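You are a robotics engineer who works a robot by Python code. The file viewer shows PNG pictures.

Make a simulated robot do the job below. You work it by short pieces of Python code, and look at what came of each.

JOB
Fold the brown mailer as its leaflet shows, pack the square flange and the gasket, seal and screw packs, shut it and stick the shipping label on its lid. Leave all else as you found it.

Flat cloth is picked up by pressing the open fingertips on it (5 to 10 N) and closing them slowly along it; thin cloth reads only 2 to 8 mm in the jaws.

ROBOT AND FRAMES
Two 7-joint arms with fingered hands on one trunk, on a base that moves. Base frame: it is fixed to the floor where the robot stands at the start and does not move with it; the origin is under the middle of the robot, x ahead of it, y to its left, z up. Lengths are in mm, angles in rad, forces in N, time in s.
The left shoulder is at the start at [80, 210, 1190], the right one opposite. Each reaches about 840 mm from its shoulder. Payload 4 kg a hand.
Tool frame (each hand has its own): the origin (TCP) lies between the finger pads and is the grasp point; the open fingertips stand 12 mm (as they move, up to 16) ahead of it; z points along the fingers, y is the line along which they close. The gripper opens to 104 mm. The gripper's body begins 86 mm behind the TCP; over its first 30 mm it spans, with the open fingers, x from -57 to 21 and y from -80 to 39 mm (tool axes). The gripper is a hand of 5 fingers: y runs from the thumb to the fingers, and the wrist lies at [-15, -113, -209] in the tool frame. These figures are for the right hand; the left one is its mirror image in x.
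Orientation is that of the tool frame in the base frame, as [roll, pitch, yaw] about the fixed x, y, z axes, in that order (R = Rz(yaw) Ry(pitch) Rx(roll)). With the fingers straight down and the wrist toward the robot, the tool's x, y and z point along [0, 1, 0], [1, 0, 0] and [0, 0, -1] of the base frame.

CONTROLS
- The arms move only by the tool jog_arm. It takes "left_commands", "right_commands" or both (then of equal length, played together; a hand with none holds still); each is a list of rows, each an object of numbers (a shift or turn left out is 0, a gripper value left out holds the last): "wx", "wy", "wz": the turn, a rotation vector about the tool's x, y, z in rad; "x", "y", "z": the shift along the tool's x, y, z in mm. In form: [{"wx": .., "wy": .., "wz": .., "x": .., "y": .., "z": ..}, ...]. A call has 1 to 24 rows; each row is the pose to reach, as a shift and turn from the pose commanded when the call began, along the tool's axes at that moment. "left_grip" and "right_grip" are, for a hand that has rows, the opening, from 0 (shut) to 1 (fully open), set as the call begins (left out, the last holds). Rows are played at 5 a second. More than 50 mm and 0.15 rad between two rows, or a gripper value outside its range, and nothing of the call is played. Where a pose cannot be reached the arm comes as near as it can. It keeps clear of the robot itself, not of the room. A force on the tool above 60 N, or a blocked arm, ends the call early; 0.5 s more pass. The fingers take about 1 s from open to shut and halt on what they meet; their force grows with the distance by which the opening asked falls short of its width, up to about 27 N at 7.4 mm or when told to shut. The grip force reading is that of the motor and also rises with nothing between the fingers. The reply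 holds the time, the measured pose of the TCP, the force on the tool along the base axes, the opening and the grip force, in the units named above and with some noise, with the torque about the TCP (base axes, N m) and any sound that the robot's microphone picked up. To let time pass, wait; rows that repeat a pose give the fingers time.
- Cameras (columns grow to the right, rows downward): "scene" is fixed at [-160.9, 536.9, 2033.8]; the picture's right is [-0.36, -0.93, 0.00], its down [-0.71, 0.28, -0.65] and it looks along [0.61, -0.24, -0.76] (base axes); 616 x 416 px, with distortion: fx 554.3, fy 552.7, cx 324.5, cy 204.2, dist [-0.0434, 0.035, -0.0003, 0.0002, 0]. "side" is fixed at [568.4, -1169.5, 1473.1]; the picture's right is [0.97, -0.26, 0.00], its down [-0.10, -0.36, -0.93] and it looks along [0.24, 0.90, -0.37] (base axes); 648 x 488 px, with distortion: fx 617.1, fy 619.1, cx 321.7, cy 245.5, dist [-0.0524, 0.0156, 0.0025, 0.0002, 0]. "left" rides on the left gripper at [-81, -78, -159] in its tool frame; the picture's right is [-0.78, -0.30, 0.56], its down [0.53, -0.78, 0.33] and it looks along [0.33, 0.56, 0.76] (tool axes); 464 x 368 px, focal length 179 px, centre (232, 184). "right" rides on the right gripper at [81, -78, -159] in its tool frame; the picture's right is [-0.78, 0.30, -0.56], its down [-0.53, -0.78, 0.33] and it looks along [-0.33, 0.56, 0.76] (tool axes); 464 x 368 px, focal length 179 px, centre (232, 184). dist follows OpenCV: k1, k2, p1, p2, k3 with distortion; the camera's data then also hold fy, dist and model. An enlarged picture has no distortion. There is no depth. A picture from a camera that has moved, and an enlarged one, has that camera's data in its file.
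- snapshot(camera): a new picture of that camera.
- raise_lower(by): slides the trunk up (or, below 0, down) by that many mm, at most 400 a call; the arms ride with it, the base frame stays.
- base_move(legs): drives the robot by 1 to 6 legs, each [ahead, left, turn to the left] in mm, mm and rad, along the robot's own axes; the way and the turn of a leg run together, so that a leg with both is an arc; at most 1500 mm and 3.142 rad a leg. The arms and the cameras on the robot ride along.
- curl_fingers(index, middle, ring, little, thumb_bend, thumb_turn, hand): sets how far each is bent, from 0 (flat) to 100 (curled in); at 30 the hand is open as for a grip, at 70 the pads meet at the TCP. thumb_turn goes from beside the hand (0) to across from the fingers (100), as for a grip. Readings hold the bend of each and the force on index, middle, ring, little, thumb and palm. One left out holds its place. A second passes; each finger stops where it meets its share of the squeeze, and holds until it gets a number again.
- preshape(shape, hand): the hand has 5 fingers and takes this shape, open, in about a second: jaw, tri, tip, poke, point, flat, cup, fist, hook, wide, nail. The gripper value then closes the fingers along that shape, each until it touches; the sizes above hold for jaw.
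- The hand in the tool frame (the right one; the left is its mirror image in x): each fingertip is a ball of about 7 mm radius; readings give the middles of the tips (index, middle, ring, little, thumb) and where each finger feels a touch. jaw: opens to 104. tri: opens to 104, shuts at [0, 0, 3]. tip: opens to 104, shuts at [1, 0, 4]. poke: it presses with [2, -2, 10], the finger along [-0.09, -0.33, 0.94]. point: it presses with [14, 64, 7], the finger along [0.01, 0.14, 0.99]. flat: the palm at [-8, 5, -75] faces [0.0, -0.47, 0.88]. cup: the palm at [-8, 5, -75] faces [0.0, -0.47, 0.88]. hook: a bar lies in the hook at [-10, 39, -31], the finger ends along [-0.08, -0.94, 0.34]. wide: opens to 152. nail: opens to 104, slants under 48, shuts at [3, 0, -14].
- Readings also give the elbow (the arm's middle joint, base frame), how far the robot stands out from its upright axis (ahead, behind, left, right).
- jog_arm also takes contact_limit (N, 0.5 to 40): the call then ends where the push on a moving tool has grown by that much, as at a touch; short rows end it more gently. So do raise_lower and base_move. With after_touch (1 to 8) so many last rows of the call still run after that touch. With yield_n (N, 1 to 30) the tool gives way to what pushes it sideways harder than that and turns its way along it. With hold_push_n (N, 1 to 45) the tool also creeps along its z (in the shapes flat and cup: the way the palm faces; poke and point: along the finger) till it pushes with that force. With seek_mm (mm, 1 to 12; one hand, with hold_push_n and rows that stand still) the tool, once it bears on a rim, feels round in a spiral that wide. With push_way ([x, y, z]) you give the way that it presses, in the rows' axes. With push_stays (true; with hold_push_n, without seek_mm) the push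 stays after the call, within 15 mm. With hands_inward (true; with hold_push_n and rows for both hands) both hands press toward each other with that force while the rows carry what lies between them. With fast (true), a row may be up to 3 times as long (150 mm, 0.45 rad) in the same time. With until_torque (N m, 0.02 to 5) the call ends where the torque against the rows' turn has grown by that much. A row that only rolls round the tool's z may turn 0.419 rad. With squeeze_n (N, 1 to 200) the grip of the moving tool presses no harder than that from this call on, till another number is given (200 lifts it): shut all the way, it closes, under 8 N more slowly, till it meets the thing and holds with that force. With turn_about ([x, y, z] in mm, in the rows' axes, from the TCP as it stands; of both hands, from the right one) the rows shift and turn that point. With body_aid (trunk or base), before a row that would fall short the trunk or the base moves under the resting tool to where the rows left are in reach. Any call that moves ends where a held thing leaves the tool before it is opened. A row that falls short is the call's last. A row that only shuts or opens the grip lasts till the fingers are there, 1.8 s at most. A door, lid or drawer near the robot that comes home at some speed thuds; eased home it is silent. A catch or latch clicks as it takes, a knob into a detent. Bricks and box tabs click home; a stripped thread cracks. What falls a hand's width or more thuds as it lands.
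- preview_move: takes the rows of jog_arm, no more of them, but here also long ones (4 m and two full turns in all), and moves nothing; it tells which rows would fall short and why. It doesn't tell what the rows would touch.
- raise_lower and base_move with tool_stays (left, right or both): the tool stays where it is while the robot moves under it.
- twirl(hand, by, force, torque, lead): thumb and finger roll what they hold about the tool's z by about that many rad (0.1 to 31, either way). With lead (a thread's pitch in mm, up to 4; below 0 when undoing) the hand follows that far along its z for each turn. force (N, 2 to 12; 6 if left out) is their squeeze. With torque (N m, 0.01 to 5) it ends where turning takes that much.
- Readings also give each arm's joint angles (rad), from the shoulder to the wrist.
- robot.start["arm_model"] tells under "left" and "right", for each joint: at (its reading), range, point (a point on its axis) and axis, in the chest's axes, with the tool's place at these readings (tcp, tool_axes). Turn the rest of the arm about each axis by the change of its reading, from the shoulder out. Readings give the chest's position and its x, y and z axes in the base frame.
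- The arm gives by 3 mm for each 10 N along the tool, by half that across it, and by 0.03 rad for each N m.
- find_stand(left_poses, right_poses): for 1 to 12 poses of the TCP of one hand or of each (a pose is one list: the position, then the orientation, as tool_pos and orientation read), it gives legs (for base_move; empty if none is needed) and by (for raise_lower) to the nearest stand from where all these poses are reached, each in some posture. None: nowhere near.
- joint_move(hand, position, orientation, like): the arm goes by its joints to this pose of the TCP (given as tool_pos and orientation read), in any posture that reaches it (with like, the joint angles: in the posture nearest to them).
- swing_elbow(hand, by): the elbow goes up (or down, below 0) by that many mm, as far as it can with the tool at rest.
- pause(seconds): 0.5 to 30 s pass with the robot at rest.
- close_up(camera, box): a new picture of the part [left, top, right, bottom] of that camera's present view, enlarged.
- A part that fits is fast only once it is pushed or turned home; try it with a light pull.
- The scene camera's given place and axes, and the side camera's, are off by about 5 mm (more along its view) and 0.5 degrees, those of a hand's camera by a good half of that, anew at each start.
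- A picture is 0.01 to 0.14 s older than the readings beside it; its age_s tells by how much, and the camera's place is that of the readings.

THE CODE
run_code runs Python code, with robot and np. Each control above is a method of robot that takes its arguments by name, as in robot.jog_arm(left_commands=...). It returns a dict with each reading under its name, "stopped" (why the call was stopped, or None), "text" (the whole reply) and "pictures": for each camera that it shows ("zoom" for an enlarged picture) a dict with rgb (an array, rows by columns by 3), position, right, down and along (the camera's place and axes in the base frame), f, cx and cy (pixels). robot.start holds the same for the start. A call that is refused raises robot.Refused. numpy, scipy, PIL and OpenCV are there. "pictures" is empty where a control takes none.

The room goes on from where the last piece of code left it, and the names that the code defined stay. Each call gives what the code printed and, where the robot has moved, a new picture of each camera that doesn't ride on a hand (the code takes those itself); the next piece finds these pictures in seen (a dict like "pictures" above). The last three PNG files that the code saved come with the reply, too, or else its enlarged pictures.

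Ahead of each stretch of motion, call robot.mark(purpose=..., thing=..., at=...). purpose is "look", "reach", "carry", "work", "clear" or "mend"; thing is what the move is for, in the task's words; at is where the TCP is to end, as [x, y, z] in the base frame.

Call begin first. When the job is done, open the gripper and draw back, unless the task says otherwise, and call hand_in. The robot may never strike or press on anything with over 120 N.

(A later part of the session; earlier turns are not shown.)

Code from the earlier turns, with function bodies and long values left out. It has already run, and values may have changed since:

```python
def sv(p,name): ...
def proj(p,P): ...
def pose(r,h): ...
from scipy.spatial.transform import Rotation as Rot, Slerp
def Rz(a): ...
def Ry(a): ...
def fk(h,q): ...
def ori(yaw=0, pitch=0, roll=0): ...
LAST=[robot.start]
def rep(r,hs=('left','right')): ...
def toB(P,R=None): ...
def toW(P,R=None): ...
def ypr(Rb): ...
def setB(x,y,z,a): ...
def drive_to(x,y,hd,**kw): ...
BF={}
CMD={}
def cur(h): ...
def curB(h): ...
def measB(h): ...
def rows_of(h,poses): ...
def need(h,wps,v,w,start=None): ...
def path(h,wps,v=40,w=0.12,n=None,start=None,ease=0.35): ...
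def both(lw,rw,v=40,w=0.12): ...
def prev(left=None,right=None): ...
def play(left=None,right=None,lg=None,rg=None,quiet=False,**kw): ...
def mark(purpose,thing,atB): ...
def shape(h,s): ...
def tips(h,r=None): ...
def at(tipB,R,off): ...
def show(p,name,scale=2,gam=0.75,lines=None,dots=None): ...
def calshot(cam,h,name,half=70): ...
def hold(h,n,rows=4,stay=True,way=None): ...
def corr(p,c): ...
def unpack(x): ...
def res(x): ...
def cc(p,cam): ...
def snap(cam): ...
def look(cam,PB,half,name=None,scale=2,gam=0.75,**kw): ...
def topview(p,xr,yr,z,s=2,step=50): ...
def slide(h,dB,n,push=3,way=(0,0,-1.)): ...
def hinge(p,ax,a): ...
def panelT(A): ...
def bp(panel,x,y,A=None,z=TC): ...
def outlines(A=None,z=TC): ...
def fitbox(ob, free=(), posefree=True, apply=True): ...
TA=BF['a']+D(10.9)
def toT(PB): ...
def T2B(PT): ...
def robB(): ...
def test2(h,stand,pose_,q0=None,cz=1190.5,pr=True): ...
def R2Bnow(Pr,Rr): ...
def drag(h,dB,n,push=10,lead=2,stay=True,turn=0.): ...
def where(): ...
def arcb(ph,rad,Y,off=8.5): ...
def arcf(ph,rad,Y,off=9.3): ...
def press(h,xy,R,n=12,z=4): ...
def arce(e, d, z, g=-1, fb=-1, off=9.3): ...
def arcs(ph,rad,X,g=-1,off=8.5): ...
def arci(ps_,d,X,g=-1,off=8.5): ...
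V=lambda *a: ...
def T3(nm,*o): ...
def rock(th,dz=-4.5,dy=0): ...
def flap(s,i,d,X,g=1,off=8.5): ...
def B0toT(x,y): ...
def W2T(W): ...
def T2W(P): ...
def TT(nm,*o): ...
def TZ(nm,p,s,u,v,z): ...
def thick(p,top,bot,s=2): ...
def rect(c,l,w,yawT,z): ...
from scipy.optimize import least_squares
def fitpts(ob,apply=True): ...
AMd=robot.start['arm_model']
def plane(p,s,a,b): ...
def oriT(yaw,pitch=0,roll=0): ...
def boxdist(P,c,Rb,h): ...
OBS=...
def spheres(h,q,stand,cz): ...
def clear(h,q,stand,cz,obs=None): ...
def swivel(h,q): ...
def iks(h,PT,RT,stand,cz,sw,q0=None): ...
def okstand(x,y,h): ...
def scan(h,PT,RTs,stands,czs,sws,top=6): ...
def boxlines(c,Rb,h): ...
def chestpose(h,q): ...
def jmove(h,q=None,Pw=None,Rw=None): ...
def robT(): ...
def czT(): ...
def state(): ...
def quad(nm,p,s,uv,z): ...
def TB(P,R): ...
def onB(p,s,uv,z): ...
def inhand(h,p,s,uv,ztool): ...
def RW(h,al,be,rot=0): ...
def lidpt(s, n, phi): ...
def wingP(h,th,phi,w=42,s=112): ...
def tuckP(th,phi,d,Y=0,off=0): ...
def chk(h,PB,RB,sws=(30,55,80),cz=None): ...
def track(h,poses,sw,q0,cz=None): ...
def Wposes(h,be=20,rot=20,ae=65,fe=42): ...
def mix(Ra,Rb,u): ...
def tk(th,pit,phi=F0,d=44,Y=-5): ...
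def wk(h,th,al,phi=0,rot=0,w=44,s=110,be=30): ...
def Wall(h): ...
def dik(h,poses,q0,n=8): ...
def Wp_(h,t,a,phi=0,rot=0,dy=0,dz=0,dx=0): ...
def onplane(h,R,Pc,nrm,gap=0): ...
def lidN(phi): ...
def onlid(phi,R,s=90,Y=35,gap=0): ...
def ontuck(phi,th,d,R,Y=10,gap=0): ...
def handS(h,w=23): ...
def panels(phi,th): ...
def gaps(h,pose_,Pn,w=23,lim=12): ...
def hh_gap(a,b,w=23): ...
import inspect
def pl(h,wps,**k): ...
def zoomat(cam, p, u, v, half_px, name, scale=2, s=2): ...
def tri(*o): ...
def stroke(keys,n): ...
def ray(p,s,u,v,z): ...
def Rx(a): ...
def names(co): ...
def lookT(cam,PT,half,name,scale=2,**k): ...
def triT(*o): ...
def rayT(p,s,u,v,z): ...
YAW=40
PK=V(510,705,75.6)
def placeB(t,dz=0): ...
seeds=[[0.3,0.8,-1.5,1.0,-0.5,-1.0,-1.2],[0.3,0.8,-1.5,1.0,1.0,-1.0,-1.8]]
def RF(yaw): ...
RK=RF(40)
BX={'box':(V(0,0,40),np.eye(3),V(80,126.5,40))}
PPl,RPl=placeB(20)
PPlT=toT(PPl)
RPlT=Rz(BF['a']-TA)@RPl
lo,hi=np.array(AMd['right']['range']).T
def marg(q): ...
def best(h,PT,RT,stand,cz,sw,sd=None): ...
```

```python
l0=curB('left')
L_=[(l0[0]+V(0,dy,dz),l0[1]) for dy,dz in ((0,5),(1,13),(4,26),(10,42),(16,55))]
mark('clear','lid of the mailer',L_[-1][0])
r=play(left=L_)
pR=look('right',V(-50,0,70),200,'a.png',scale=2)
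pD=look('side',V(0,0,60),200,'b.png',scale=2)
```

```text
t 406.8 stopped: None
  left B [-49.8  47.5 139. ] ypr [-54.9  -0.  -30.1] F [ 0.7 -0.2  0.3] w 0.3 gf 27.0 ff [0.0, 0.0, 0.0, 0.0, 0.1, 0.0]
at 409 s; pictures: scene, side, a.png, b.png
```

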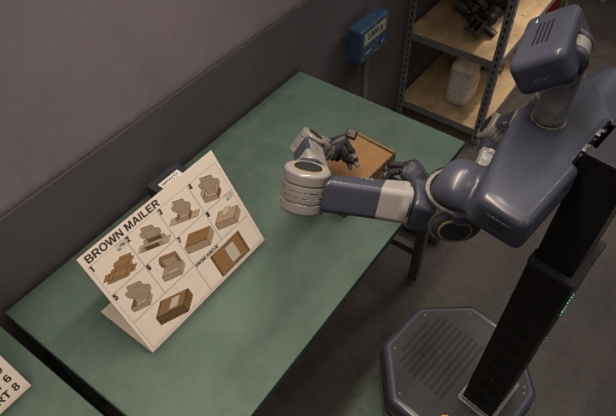

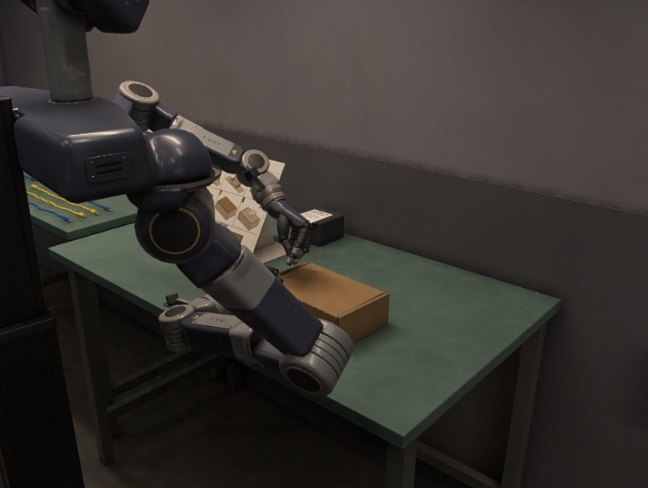

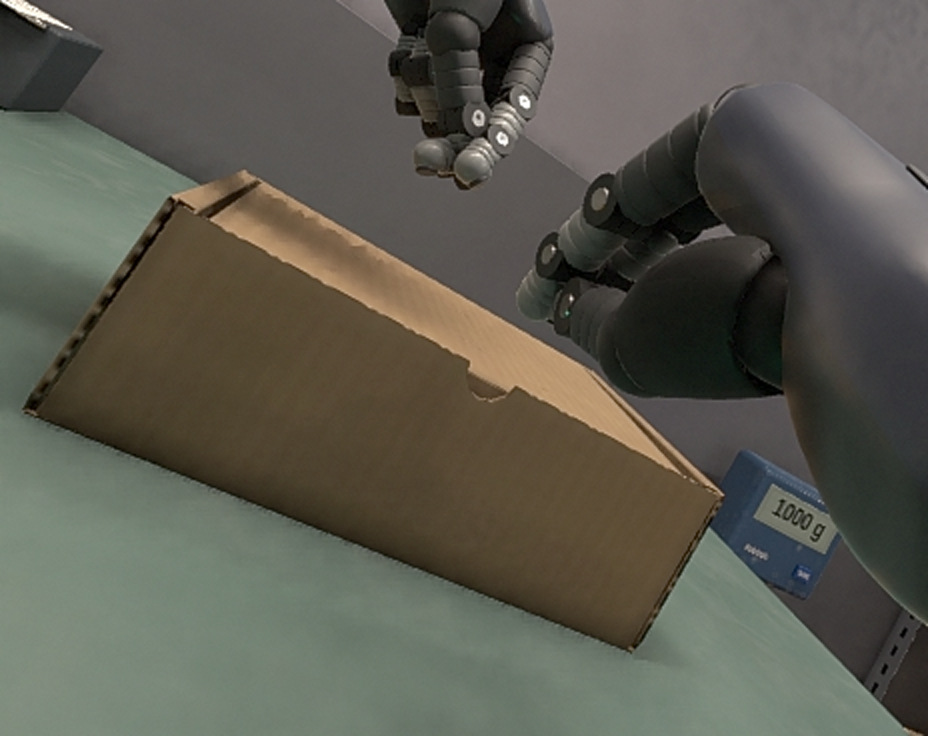

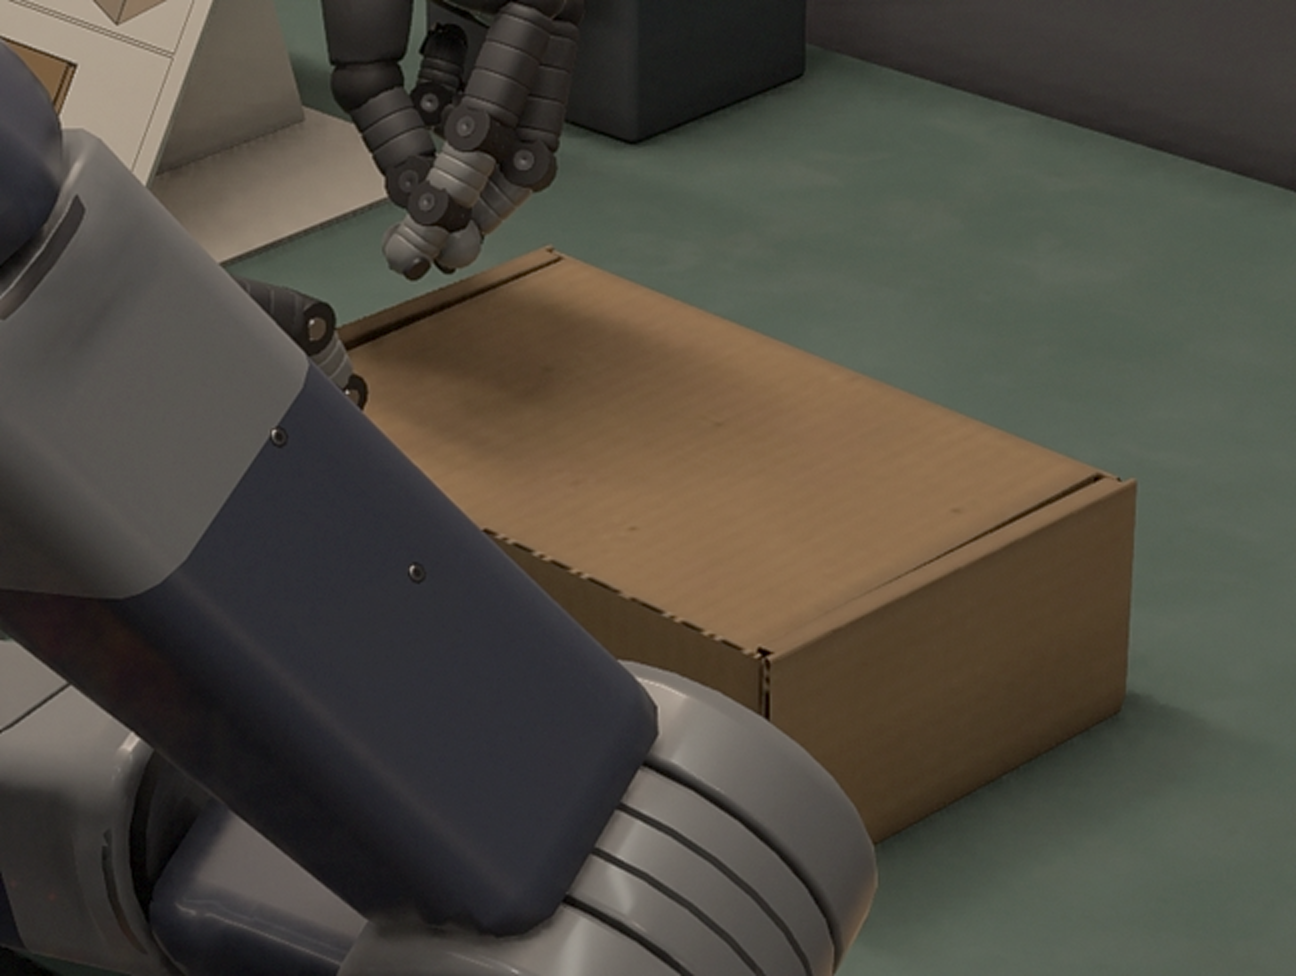

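```python
ST0=np.array(robT());ST1=np.array([-150,540,ST0[2]]);dS=V(*(ST1-ST0)[:2],0);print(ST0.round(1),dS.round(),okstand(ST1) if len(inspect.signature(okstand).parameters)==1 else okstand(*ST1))
PK=V(510,703,75.6);RK=RF(40)
pre1=PK-RK[:,2]*85+V(0,0,85)      # after the base step
r0=curB('right');rE=TB(pre1-dS,RK);print('rE',rE[0].round())
WR=V(-15,-113,-209)
W0=r0[0]+r0[1]@WR;W1=rE[0]+rE[1]@WR;print('W',W0.round(),W1.round())
rv=Rot.from_matrix(r0[1].T@rE[1]).as_rotvec();print('rv tool',rv.round(2),np.linalg.norm(rv))
if rv[2]<0: rv=rv*(1-2*np.pi/np.linalg.norm(rv))
print('used',rv.round(2),np.linalg.norm(rv))
def flip(n,sg=1):
    out=[]
    for u in np.linspace(0,1,n+1)[1:]:
        R=r0[1]@Rot.from_rotvec(rv*u).as_matrix();e=u*u*(3-2*u)
        W=W0+(W1-W0)*V(e,e,1-(1-u)**2)
        out.append((W-R@WR,R))
    return out
rp=flip(24)
qr=dik('right',rp,LAST[0]['right_joint angles'])
for i in range(0,24,2):
    i+=1;print(rp[i][0].round(),qr[i].round(2),gaps('right',rp[i],BX,20,40),{k:v for k,v in clear('right',qr[i,:7],ST0,czT()).items() if v<40})
```

```text
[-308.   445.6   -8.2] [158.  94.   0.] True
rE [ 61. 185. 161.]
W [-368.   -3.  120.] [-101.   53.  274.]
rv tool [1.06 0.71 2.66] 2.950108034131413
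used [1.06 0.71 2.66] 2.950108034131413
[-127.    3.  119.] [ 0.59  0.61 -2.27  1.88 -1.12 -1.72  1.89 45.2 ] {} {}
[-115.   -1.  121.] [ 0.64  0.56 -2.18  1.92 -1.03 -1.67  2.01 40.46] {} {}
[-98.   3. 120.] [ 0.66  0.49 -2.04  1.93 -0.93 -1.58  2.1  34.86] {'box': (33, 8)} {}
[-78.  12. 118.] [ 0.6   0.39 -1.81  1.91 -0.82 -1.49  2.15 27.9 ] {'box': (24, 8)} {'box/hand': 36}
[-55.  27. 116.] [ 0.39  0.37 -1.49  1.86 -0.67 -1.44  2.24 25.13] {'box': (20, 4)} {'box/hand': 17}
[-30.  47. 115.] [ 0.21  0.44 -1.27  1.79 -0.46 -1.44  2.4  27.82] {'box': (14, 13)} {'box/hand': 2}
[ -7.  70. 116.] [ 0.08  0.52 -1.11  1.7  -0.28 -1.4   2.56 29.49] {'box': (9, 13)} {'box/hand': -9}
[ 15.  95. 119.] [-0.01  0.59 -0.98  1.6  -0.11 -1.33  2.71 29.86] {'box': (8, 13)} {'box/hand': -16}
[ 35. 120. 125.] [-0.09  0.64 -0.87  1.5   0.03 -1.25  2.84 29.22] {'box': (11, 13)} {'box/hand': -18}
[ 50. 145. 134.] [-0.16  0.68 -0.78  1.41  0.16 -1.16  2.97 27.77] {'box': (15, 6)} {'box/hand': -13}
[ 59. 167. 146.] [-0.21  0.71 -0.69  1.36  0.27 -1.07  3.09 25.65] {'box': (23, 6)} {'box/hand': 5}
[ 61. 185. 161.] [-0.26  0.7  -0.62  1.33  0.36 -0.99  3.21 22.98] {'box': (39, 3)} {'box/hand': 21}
at 409 s; pictures: none, as the robot has not moved
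```

```python
def fkB(h,q,st=None,cz=None):
    st=robT() if st is None else st;Rs=Rz(np.radians(st[2]));p,r_,_=fk(h,q)
    return TB(Rs@p+V(st[0],st[1],cz or czT()),Rs@r_)
q0=np.array(LAST[0]['right_joint angles']);print(fkB('right',q0)[0].round(),measB('right')[0].round())
sd2=[[0.0,0.9,-1.2,1.2,-2.5,0.8,0.4]]
for sw in (35,50,65):
    print('pick',sw,*[x.round(2) if hasattr(x,'round') else x for x in best('right',PK,RK,ST1,396,sw,sd2)])
    print('carry',sw,*[x.round(2) if hasattr(x,'round') else x for x in best('right',pre1-dS,RK,ST0,396,sw,sd2)])
    print('place',sw,*[x.round(2) if hasattr(x,'round') else x for x in best('right',PPlT,RPlT,ST0,396,sw,[[0.9,0.9,-1.5,1.8,-2.1,1.0,0.2]])])
qE=best('right',pre1-dS,RK,ST0,396,45,sd2)[0]
for u in np.linspace(0,1,9):
    q=q0+(qE-q0)*u;p_=fkB('right',q);print(p_[0].round(),(p_[0]+p_[1]@WR).round(),round(swivel('right',q)),gaps('right',p_,BX,20,40),{k:v for k,v in clear('right',q,ST0,czT()).items() if v<40})
```

```text
[-137.   12.  116.] [-132.   11.  115.]
pick 35 [-0.43  0.92 -0.73  0.67 -2.61  0.54  0.04] 0.0 {'leaf/hand': 24, 'leaf/l7': 31}
carry 35 [-0.12  0.79 -0.89  1.33 -2.7   0.94  0.21] 0.0 {}
place 35 [ 0.82  0.6  -1.26  1.86 -2.28  1.34  0.01] 0.0 {}
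pick 50 [-0.37  0.99 -1.01  0.67 -2.49  0.49  0.18] 0.0 {'leaf/hand': 24, 'leaf/l7': 31}
carry 50 [-0.01  0.93 -1.16  1.33 -2.61  0.86  0.39] 0.0 {}
place 50 [ 0.89  0.8  -1.47  1.86 -2.16  1.17  0.14] 0.0 {}
pick 65 [-0.33  1.07 -1.28  0.67 -2.37  0.44  0.33] 0.0 {'leaf/hand': 24, 'leaf/l7': 31}
carry 65 [ 0.05  1.08 -1.4   1.33 -2.53  0.77  0.58] 0.0 {}
place 65 [ 0.89  1.01 -1.63  1.86 -2.06  0.99  0.26] 0.0 {}
[-137.   12.  116.] [-374.   -4.  123.] 50 {} {}
[-111.   80.  164.] [-335.    7.  127.] 54 {} {}
[-103.  141.  203.] [-296.   17.  136.] 57 {} {}
[-102.  192.  225.] [-257.   27.  151.] 58 {} {}
[-94. 229. 227.] [-221.   36.  170.] 57 {} {}
[-73. 251. 214.] [-187.   43.  193.] 55 {'box': (26, 23)} {'box/cam': 27}
[-35. 252. 194.] [-155.   48.  219.] 53 {'box': (38, 23)} {}
[ 13. 230. 175.] [-127.   51.  246.] 49 {} {}
[ 61. 185. 161.] [-101.   53.  274.] 45 {'box': (39, 3)} {'box/hand': 21}
at 409 s; pictures: none, as the robot has not moved
```

```python
qE=best('right',pre1-dS,RK,ST0,396,55,sd2)[0]
off=curB('right')[0]-fkB('right',q0)[0]
def jp(dq,n=24):
    U=np.linspace(0,1,201);Qs=[q0+(qE-q0)*u+np.array(dq)*4*u*(1-u) for u in U];Ps=[fkB('right',q) for q in Qs]
    Ps=[(p[0]+off*(1-u),p[1]) for p,u in zip(Ps,U)]
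    ds=[max(np.linalg.norm(b_[0]-a_[0])/48,Rot.from_matrix(a_[1].T@b_[1]).magnitude()/0.145) for a_,b_ in zip(Ps,Ps[1:])];S=np.r_[0,np.cumsum(ds)]
    idx=[int(np.argmin(abs(S-x))) for x in np.linspace(0,S[-1],n+1)[1:]]
    return [Ps[i] for i in idx],[Qs[i] for i in idx],S[-1]
for dq in ([0]*7,[0.15,0.1,0,-0.1,0,0,0],[0.2,0.12,0,-0.2,0,0,0],[0.1,0.15,0.1,-0.15,0,0,0],[0.2,0.1,0.1,-0.1,0.2,0,0.2]):
    Ps,Qs,S=jp(dq);print(dq,'rows %.1f'%S,'maxY %.0f maxZ %.0f'%(max(p[0][1] for p in Ps),max(p[0][2] for p in Ps)),'min gap',min(min([v[0] for v in gaps('right',p,BX,20,200).values()]) for p in Ps))
```

```text
[0, 0, 0, 0, 0, 0, 0] rows 23.9 maxY 250 maxZ 210 min gap 11
[0.15, 0.1, 0, -0.1, 0, 0, 0] rows 23.3 maxY 185 maxZ 199 min gap -25
[0.2, 0.12, 0, -0.2, 0, 0, 0] rows 23.1 maxY 185 maxZ 175 min gap -45
[0.1, 0.15, 0.1, -0.15, 0, 0, 0] rows 23.3 maxY 185 maxZ 238 min gap -14
[0.2, 0.1, 0.1, -0.1, 0.2, 0, 0.2] rows 23.2 maxY 185 maxZ 215 min gap -6
at 409 s; pictures: none, as the robot has not moved
```

```python
from scipy.optimize import minimize
pre1=PK-RK[:,2]*85+V(0,0,95)
qE=best('right',pre1-dS,RK,ST0,396,50,sd2)[0]
HS=handS('right',20)
def ev(dq,N=21):
    U=np.linspace(0,1,N);Ps=[fkB('right',q0+(qE-q0)*u+np.array(dq)*4*u*(1-u)) for u in U]
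    S=sum(max(np.linalg.norm(b_[0]-a_[0])/48,Rot.from_matrix(a_[1].T@b_[1]).magnitude()/0.145) for a_,b_ in zip(Ps,Ps[1:]))
    g=min((boxdist(p[0]+HS[:,:3]@p[1].T,*BX['box'])-HS[:,3]).min() for p in Ps[2:-1])
    return S,g,max(p[0][1] for p in Ps),sum(np.linalg.norm(b_[0]-a_[0]) for a_,b_ in zip(Ps,Ps[1:]))
def cost(dq):
    S,g,my,Ln=ev(dq);return max(0,S-23)*30+max(0,38-g)*4+max(0,my-200)*0.5+Ln*0.1+np.sum(np.square(dq))*40
res=minimize(cost,np.zeros(7),method='Powell',options=dict(maxfev=900,xtol=1e-2));dq=res.x;print(dq.round(2),np.round(ev(dq),1))
rp,Qs,S=jp(dq);print(S)
qr=dik('right',rp,q0)
for i in range(1,24,2): print(rp[i][0].round(),Qs[i].round(2),qr[i].round(2),gaps('right',rp[i],BX,20,40))
```

```text
[ 0.1   0.41 -0.01 -0.07  0.38  0.1   0.16] [ 23.4  38.  199.3 416.9]
23.390231112785337
[-73.  29. 136.] [ 0.51  0.8  -2.24  1.76 -1.2  -1.5   1.7 ] [ 0.47  0.84 -2.24  1.75 -1.16 -1.52  1.73 69.96] {'box': (32, 8)}
[-26.  51. 165.] [ 0.49  0.94 -2.13  1.7  -1.23 -1.23  1.62] [ 0.41  1.04 -2.19  1.69 -1.14 -1.33  1.68 86.07] {}
[  6.  75. 194.] [ 0.46  1.04 -2.04  1.65 -1.27 -0.99  1.53] [ 0.35  1.21 -2.17  1.63 -1.13 -1.16  1.62 97.72] {}
[ 25. 102. 220.] [ 0.43  1.13 -1.94  1.6  -1.34 -0.75  1.44] [  0.29   1.37  -2.17   1.58  -1.15  -1.01   1.57 107.13] {}
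[ 36. 128. 242.] [ 0.39  1.18 -1.84  1.56 -1.43 -0.52  1.33] [  0.23   1.52  -2.19   1.54  -1.17  -0.88   1.5  115.12] {'box': (35, 23)}
[ 41. 151. 255.] [ 0.35  1.21 -1.74  1.52 -1.54 -0.31  1.22] [  0.16   1.64  -2.22   1.5   -1.2   -0.76   1.42 121.72] {}
[ 44. 170. 262.] [ 0.31  1.22 -1.65  1.48 -1.66 -0.1   1.11] [  0.09   1.74  -2.27   1.47  -1.23  -0.65   1.32 127.65] {}
[ 46. 185. 262.] [ 0.25  1.21 -1.55  1.45 -1.81  0.1   0.99] [  0.02   1.82  -2.32   1.44  -1.22  -0.55   1.18 133.12] {}
[ 50. 195. 253.] [ 0.19  1.18 -1.45  1.41 -1.98  0.31  0.85] [ -0.07   1.89  -2.41   1.41  -1.15  -0.44   0.97 139.26] {}
[ 55. 199. 236.] [ 0.13  1.12 -1.35  1.39 -2.16  0.51  0.71] [ -0.18   1.95  -2.54   1.38  -0.99  -0.37   0.73 147.69] {}
[ 60. 196. 208.] [ 0.06  1.04 -1.25  1.36 -2.38  0.7   0.55] [ -0.37   1.99  -2.79   1.36  -0.74  -0.34   0.49 161.36] {}
[ 61. 185. 171.] [-0.01  0.94 -1.15  1.35 -2.6   0.89  0.39] [ -0.61   1.99  -3.09   1.35  -0.5   -0.3    0.31 177.28] {}
at 409 s; pictures: none, as the robot has not moved
```

```python
rE=TB(pre1-dS,RK);W1=rE[0]+rE[1]@WR
qE1=best('right',pre1-dS,RK,ST0,396,75)[0];print(qE1.round(2))
qE=qE1
print(np.round(ev(np.zeros(7)),1))
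res=minimize(cost,np.zeros(7),method='Powell',options=dict(maxfev=900,xtol=1e-2));dq=res.x;print(dq.round(2),np.round(ev(dq),1))
rp,Qs,S=jp(dq);print(S)
qr=dik('right',rp,q0)
for i in range(1,24,2): print(rp[i][0].round(),(rp[i][0]+rp[i][1]@WR).round(),qr[i].round(2),gaps('right',rp[i],BX,20,45))
```

```text
[ 0.06  1.21 -1.53  1.35  0.67 -0.73 -2.44]
[ 26.1 -49.4 185.2 414.7]
[-0.12  0.06  0.09  0.17 -0.23  0.24  0.09] [ 23.5  38.  188.8 292.2]
23.458517598700556
[-116.   34.  118.] [-351.   -1.  132.] [ 0.45  0.72 -2.25  1.82 -1.1  -1.62  1.51 57.  ] {'box': (40, 8)}
[-103.   55.  123.] [-334.    4.  145.] [ 0.36  0.81 -2.18  1.83 -1.   -1.53  1.26 63.57] {'box': (33, 8)}
[-91.  73. 131.] [-318.   10.  158.] [ 0.28  0.9  -2.13  1.83 -0.89 -1.45  1.01 70.36] {'box': (35, 8)}
[-79.  91. 139.] [-303.   17.  171.] [ 0.21  1.   -2.1   1.82 -0.76 -1.38  0.78 77.44] {'box': (44, 8)}
[-67. 107. 147.] [-287.   24.  184.] [ 0.14  1.11 -2.09  1.8  -0.63 -1.31  0.57 84.78] {}
[-55. 124. 157.] [-271.   33.  197.] [ 0.07  1.23 -2.09  1.78 -0.49 -1.24  0.36 92.9 ] {}
[-41. 141. 166.] [-252.   41.  212.] [  0.     1.37  -2.12   1.75  -0.34  -1.15   0.16 101.73] {}
[-26. 158. 174.] [-231.   49.  226.] [ -0.06   1.5   -2.17   1.7   -0.2   -1.04  -0.04 111.18] {}
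[-10. 171. 179.] [-209.   56.  240.] [ -0.13   1.63  -2.24   1.65  -0.07  -0.91  -0.22 120.57] {}
[ 11. 183. 181.] [-179.   61.  255.] [ -0.2    1.76  -2.35   1.57   0.05  -0.73  -0.41 131.4 ] {}
[ 34. 189. 179.] [-145.   61.  270.] [ -0.27   1.86  -2.49   1.47   0.14  -0.52  -0.58 142.3 ] {}
[ 61. 185. 171.] [-101.   53.  284.] [ -0.33   1.91  -2.64   1.35   0.15  -0.25  -0.71 152.28] {}
at 409 s; pictures: none, as the robot has not moved
```

```python
l0=curB('left');r0=curB('right')
Lpark=(TB(V(40,690,320),np.eye(3))[0],l0[1]);print(Lpark[0].round())
lp=path('left',[(l0[0]+V(-8,55,85),l0[1]),Lpark],v=42)
rp=path('right',[(V(-125,15,185),r0[1])],n=len(lp));print(len(lp))
ql=dik('left',lp,LAST[0]['left_joint angles']);qr=dik('right',rp,q0);print(ql[-1].round(2),qr[-1].round(2))
def armgap(qa,qb,st,cz):
    _,Ca,ra=spheres('left',qa,st,cz);_,Cb,rb=spheres('right',qb,st,cz)
    return (np.linalg.norm(np.array(Ca)[:,None]-np.array(Cb)[None],axis=2)-np.array(ra)[:,None]-np.array(rb)[None]).min()
print([round(armgap(a_[:7],b_[:7],ST0,396)) for a_,b_ in zip(ql,qr)])
qE=best('right',pre1-dS,RK,ST0,396,52,sd2)[0];print(qE.round(2))
for u in np.linspace(0,1,9):
    q=qr[-1,:7]+(qE-qr[-1,:7])*u;p_=fkB('right',q);print(p_[0].round(),round(swivel('right',q)),gaps('right',p_,BX,20,70),round(armgap(ql[-1,:7],q,ST0,396)))
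for u in (0,0.33,0.66,1):
    s_=ST0+(ST1-ST0)*u;print(u,clear('right',qE,s_,396),clear('left',ql[-1,:7],s_,396))
prev(left=lp,right=rp)
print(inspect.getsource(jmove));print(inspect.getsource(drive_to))
```

```text
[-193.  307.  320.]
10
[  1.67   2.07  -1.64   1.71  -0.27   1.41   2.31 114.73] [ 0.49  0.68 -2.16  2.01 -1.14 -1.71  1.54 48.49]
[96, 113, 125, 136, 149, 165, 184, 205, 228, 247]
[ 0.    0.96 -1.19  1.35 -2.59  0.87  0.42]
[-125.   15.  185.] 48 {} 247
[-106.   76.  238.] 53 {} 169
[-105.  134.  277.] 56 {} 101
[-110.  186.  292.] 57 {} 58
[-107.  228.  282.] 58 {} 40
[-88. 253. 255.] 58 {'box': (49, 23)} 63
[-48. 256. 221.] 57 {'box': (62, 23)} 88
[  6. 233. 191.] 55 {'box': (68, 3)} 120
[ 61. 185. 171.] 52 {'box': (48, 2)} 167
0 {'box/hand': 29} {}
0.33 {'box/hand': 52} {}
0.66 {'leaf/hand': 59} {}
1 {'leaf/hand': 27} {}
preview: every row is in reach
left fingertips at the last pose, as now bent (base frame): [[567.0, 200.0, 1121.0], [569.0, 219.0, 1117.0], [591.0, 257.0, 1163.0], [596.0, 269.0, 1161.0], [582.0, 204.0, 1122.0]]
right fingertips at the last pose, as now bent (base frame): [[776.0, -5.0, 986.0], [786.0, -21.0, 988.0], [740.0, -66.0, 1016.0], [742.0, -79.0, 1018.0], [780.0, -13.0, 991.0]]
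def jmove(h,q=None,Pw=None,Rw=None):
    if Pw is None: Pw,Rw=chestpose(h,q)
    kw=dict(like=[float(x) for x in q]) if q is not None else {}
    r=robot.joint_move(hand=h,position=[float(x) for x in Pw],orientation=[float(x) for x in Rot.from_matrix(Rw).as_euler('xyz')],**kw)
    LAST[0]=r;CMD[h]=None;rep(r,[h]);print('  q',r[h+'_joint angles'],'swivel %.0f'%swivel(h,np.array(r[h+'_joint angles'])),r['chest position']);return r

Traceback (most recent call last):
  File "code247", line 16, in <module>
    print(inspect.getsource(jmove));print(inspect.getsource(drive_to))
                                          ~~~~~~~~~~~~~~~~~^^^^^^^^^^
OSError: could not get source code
at 412 s; pictures: scene, side
```

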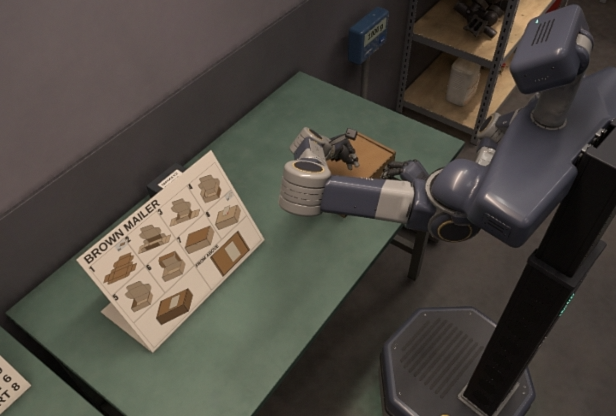

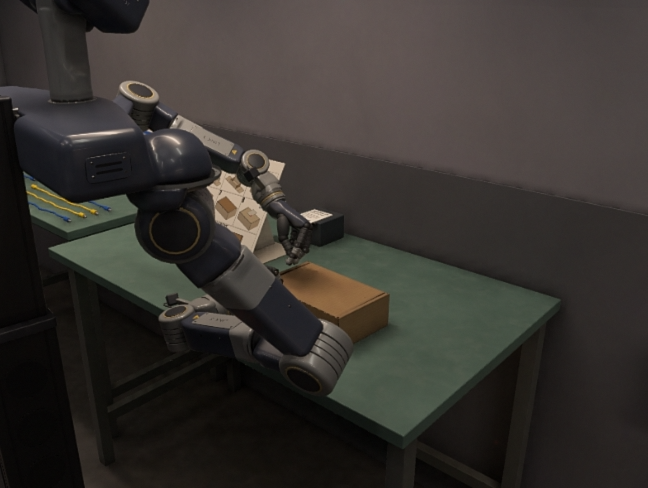

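```python
Lpark=(TB(V(45,725,325),np.eye(3))[0],mix(l0[1],ori(-25,10,-20),0.5))
lp=path('left',[(l0[0]+V(-8,65,85),mix(l0[1],Lpark[1],0.3)),Lpark],v=42)
rp=path('right',[(V(-125,15,180),r0[1])],n=len(lp))
ql=dik('left',lp,LAST[0]['left_joint angles']);print(len(lp),ql[-1].round(2))
gmin=min(armgap(ql[-1,:7],qr[-1,:7]+(qE-qr[-1,:7])*u,ST0,396) for u in np.linspace(0,1,9));print(gmin,[clear('left',ql[-1,:7],ST0+(ST1-ST0)*u,396) for u in (0,0.5,1)])
assert gmin>45
mark('reach','shipping label',TB(PK,RK)[0])
shape('right','tip');CMD['right']=(toW(r0[0]),BF['R']@r0[1])
r=play(left=lp,right=rp,rg=0.24)
state()
qa=np.array(LAST[0]['left_joint angles']);qb=np.array(LAST[0]['right_joint angles'])
for u in np.linspace(0,1,9):
    q=qb+(qE-qb)*u;p_=fkB('right',q);print(p_[0].round(),gaps('right',p_,BX,24,70),round(armgap(qa,q,ST0,396)))
```

```text
11 [  1.93   2.07  -1.57   1.79  -0.27   1.26   2.32 112.83]
81.11671366145632 [{}, {}, {}]
right tip [[1.2, 55.1, 3.3], [-9.4, -5.2, -45.3], [-24.9, -7.0, -56.5], [-35.7, -8.1, -63.2], [-0.6, -52.7, 4.3]] [32.0, 92.0, 96.0, 97.0, 32.0, 99.0] 96.4
t 417.4 stopped: None
  left B [-193.5  344.9  324.5] ypr [-40.    4.5 -24.4] F [ 0.9 -0.1 -0.2] w 0.3 gf 27.0 ff [0.0, 0.0, 0.0, 0.0, 0.0, 0.1]
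  right B [-125.6   14.6  182.1] ypr [-0.1 59.9  0.3] F [ 0.2 -0.5 -0.9] w 27.7 gf 0.1 ff [0.0, 0.0, 0.0, 0.0, 0.0, 0.1]
stand [-308.   445.6   -8.2] cz 396
  left T [ 42.  728.3 324.5] yprT [-43.3   4.5 -24.4] sw 75 {}
  right T [ 90.5 394.5 182.1] yprT [-3.5 59.9  0.3] sw 47 {}
[-131.   16.  183.] {} 265
[-111.   77.  236.] {} 221
[-110.  135.  274.] {} 153
[-114.  187.  288.] {} 108
[-111.  228.  279.] {} 85
[-90. 253. 252.] {'box': (49, 23)} 100
[-49. 256. 219.] {'box': (60, 23)} 141
[  5. 233. 190.] {'box': (67, 3)} 173
[ 61. 185. 171.] {'box': (47, 2)} 219
at 418 s; pictures: scene, side
```

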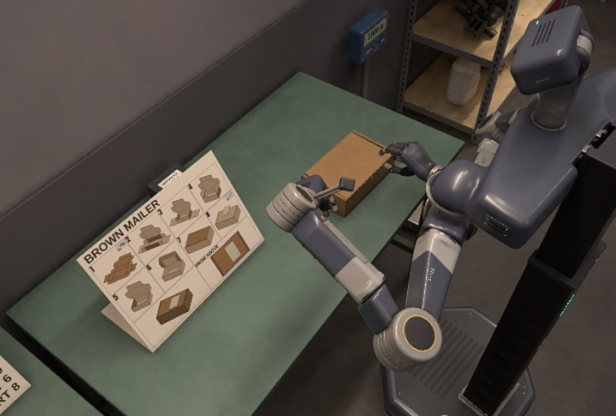

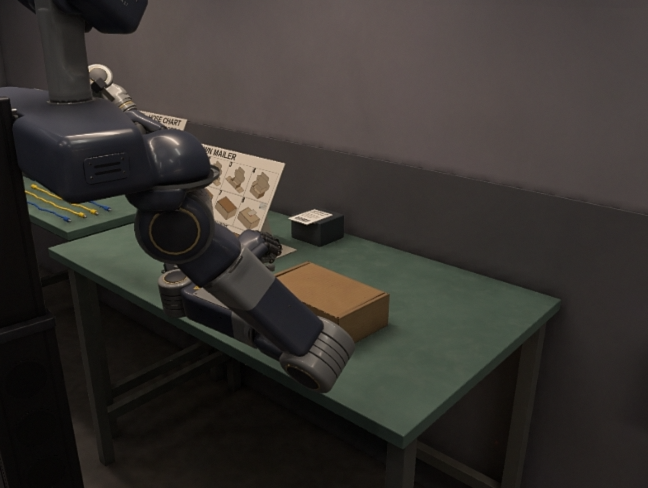

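```python
pS=look('scene',V(0,0,50),190,'a.png',scale=2)
pD=look('side',V(0,0,50),190,'b.png',scale=2)
rE=TB(pre1-dS,RK)
r=jmove('right',qE,Pw=toW(rE[0]),Rw=BF['R']@rE[1])
state()
```

```text
t 427.0 stopped: None
  right B [ 61.8 184.4 170.6] ypr [144.9 -89.9 -78.5] F [ 0.6 -0.1 -0.3] w 27.7 gf 0.0 ff [0.0, 0.0, 0.0, 0.0, 0.0, 0.0]
  q [0.014, 0.977, -1.22, 1.368, -2.592, 0.873, 0.45] swivel 54 [420.2, -187.4, 1196.1]
stand [-308.   445.6   -8.2] cz 396
  left T [ 42.3 727.2 323.8] yprT [-43.3   4.5 -24.4] sw 75 {}
  right T [287.5 553.1 170.6] yprT [141.5 -89.9 -78.5] sw 54 {'box/hand': 32}
at 427 s; pictures: scene, side, a.png, b.png
```

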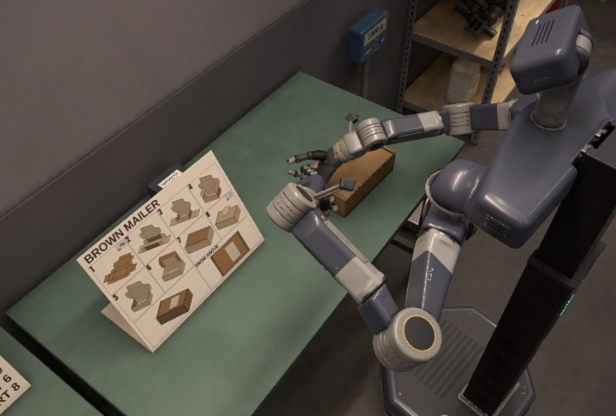

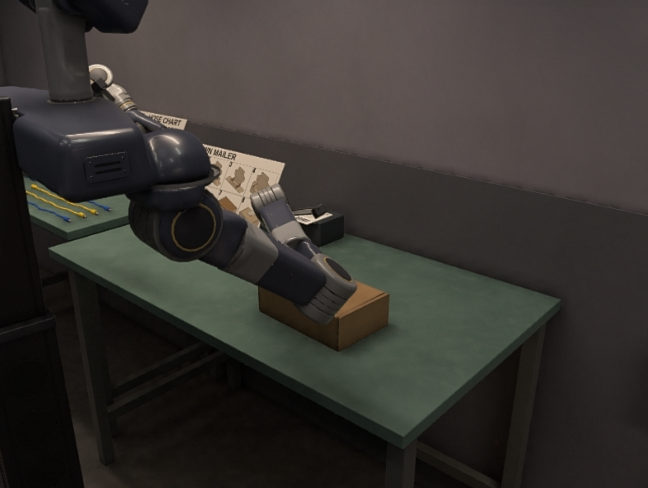

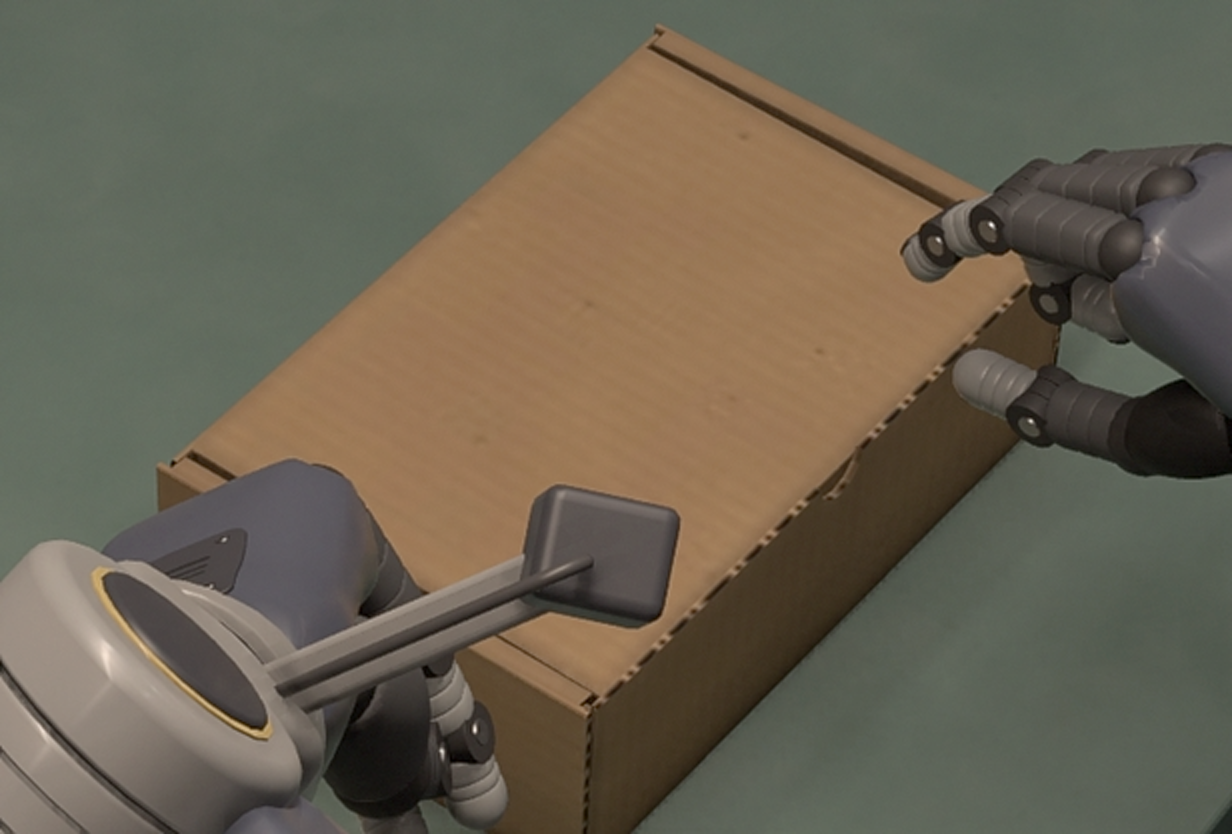

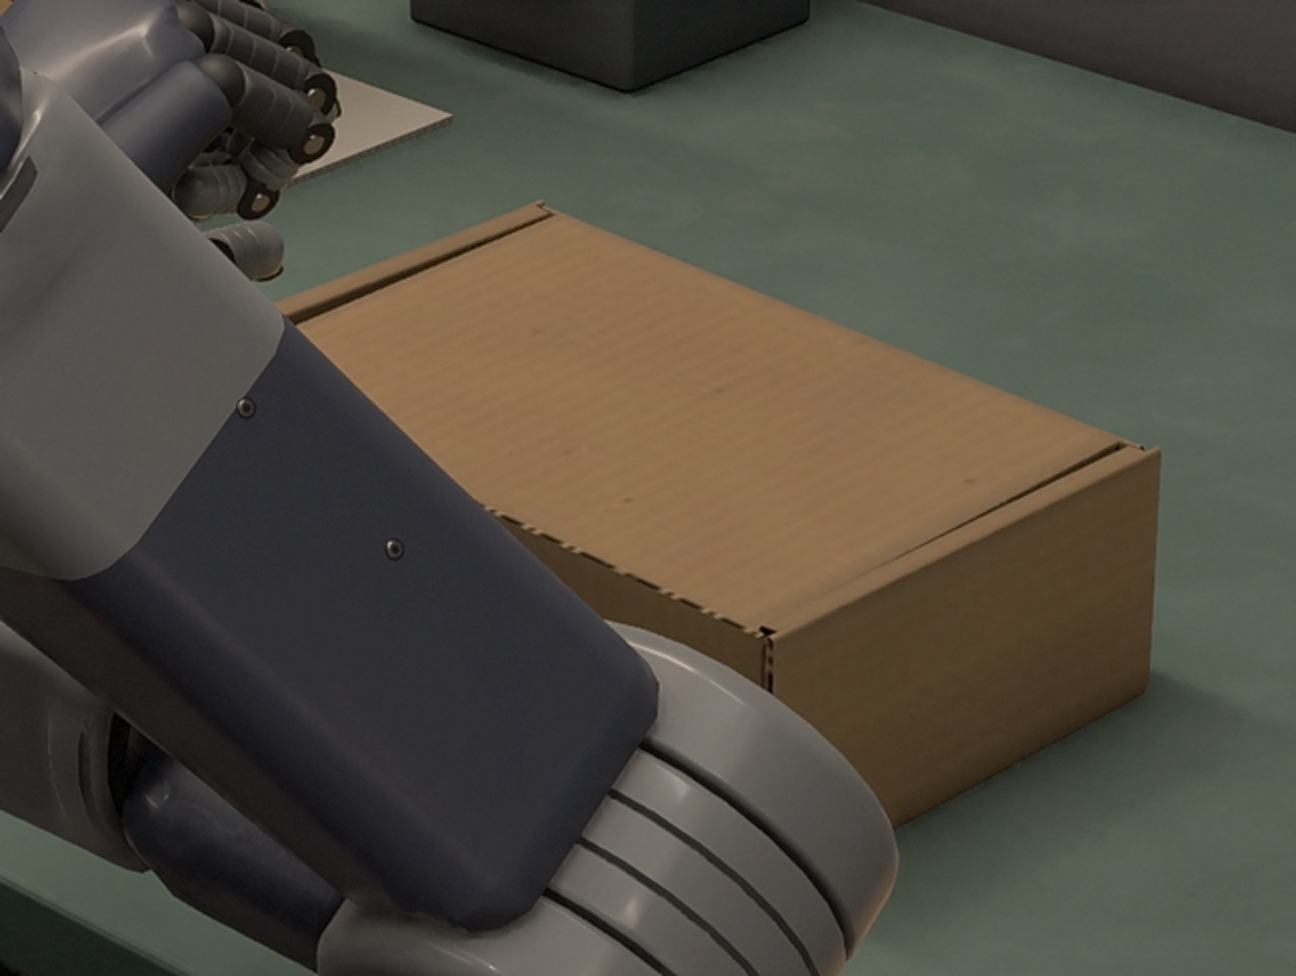

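```python
ob=[(pS,2,(80,126.3,80),156,465),(pS,2,(80,-126.3,80),658,24),(pS,2,(-80,126.3,80),587,713),
    (pD,2,(80,126.3,80),540,201),(pD,2,(-80,-126.3,80),773,641),(pD,2,(80,-126.3,80),1161,450),(pD,2,(80,-126.3,1),1147,692)]
fitpts(ob,apply=True);CMD.clear();OBS['box']=(toT(V(0,0,40)),Rz(BF['a']-TA),V(80,126.5,40))
qa=np.array(LAST[0]['left_joint angles']);qb=np.array(LAST[0]['right_joint angles'])
cs=[(clear('right',qb,ST0+(ST1-ST0)*u,396),clear('left',qa,ST0+(ST1-ST0)*u,396)) for u in (0,0.5,1)];print(cs)
assert all(v>20 for c_ in cs for d_ in c_ for v in d_.values())
w_=T2W(V(ST1[0],ST1[1],0));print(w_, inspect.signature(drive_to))
a_=np.radians(ST0[2]);leg=Rz(-a_)@dS;print(leg)
r=robot.base_move(legs=[[float(leg[0]),float(leg[1]),0.0]]);LAST[0]=r;CMD.clear();rep(r);state()
pR=lookT('right',(540,715,75),110,'a.png')
pDisp=lookT('side',(520,700,90),130,'b.png')
```

```text
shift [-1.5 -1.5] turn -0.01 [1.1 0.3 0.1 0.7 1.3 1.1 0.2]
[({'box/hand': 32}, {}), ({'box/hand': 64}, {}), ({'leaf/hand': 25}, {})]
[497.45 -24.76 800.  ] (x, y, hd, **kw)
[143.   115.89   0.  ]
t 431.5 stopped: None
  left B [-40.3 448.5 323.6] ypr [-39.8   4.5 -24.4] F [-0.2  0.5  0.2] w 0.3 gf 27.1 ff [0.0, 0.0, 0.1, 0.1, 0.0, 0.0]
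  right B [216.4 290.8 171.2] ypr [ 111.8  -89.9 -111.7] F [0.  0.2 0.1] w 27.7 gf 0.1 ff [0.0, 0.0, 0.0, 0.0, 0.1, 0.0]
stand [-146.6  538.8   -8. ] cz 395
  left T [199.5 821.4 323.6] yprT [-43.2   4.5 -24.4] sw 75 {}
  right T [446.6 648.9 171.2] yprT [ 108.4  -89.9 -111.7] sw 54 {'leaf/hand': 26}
at 434 s; pictures: scene, side, a.png, b.png
```

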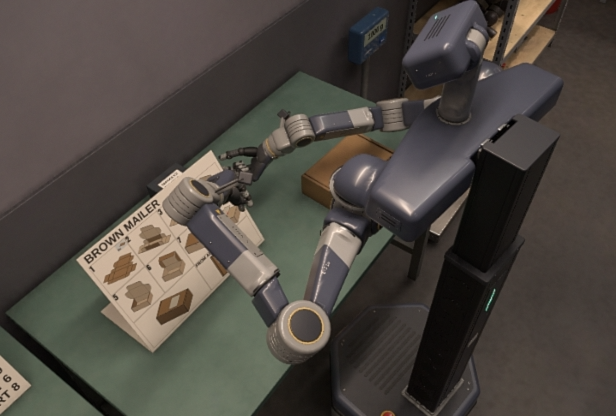

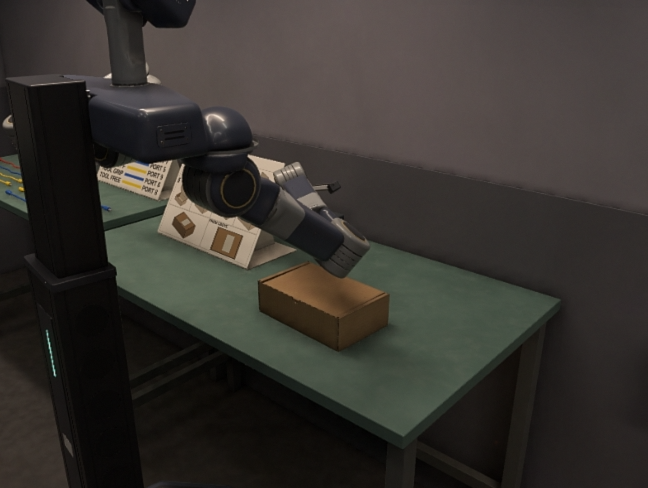

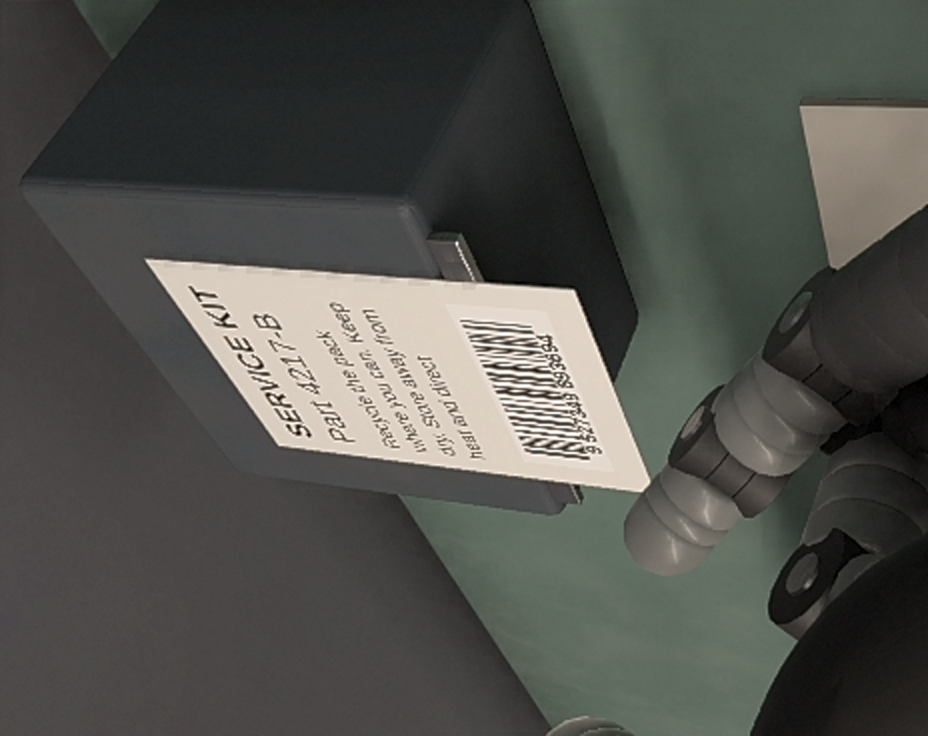

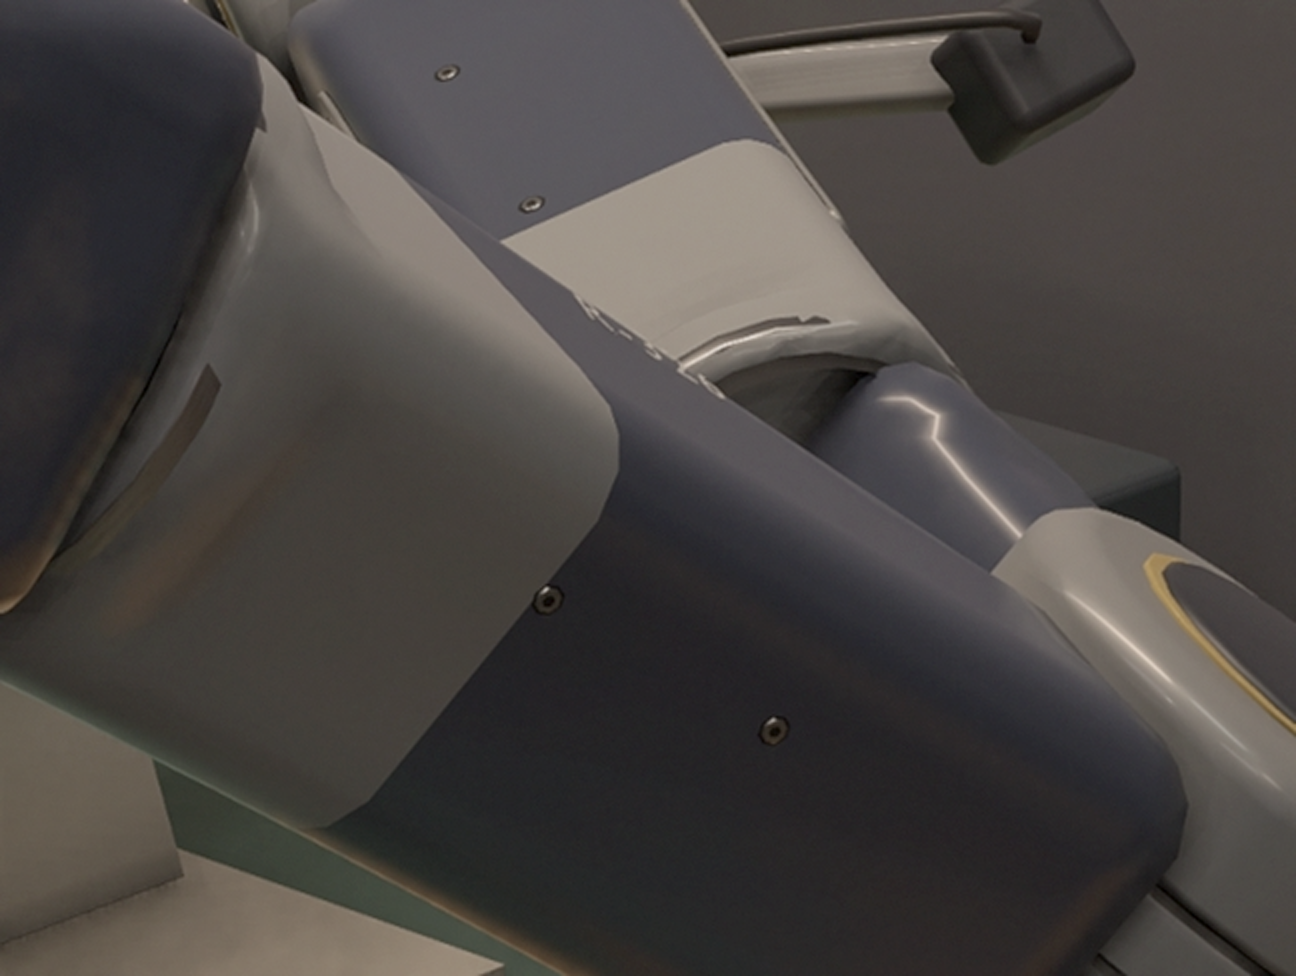

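```python
uv=[(575,289),(650,493),(281,447),(145,259)]
for z in (75.6,): print([rayT(pR,2,u,v,z).round(1).tolist() for u,v in uv+[(458,233),(582,497)]])
def pnp(p,s,uv,x0):
    Lc=np.array([(-57,-38,0),(-57,38,0),(57,38,0),(57,-38,0)],float)
    def f(x):
        R=Rot.from_rotvec(x[3:]).as_matrix();return np.concatenate([proj(p,T2W(x[:3]+R@c_))[0]*s-np.array(w) for c_,w in zip(Lc,uv) if w is not None])
    s_=least_squares(f,x0);return s_.x,np.abs(s_.fun).max()
x,e=pnp(pR,2,uv,[557,720,76,0,0,0]);print(x[:3].round(1),np.degrees(x[3:]).round(1),e)
tips('right');print(LAST[0]['right_fingertips'] if 'right_fingertips' in LAST[0] else [k for k in LAST[0] if 'right' in k])
P,R=pose(LAST[0],'right')
for k in LAST[0]:
    if k.startswith('right') and 'tip' in k: print(k,[(R.T@(np.array(t)-P)).round(1).tolist() for t in LAST[0][k]])
```

```text
[[501.7, 683.8, 75.6], [504.3, 760.2, 75.6], [616.4, 760.1, 75.6], [615.6, 683.5, 75.6], [523.9, 668.5, 75.6], [525.0, 766.3, 75.6]]
[561.8 725.   73.3] [ 0.7 -0.4 -0.7] 2.626448289947348
[[0.2, 20.3, 4.1], [-9.4, -4.1, -46.7], [-24.8, -6.4, -55.7], [-36.5, -7.7, -62.1], [0.3, -20.5, 3.9]]
right_fingertips [[-789.0, 968.2, -624.6], [-791.2, 1019.0, -650.8], [-805.3, 1028.0, -657.3], [-816.2, 1034.4, -661.9], [-777.4, 968.3, -663.7]]
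at 434 s; pictures: none, as the robot has not moved
```

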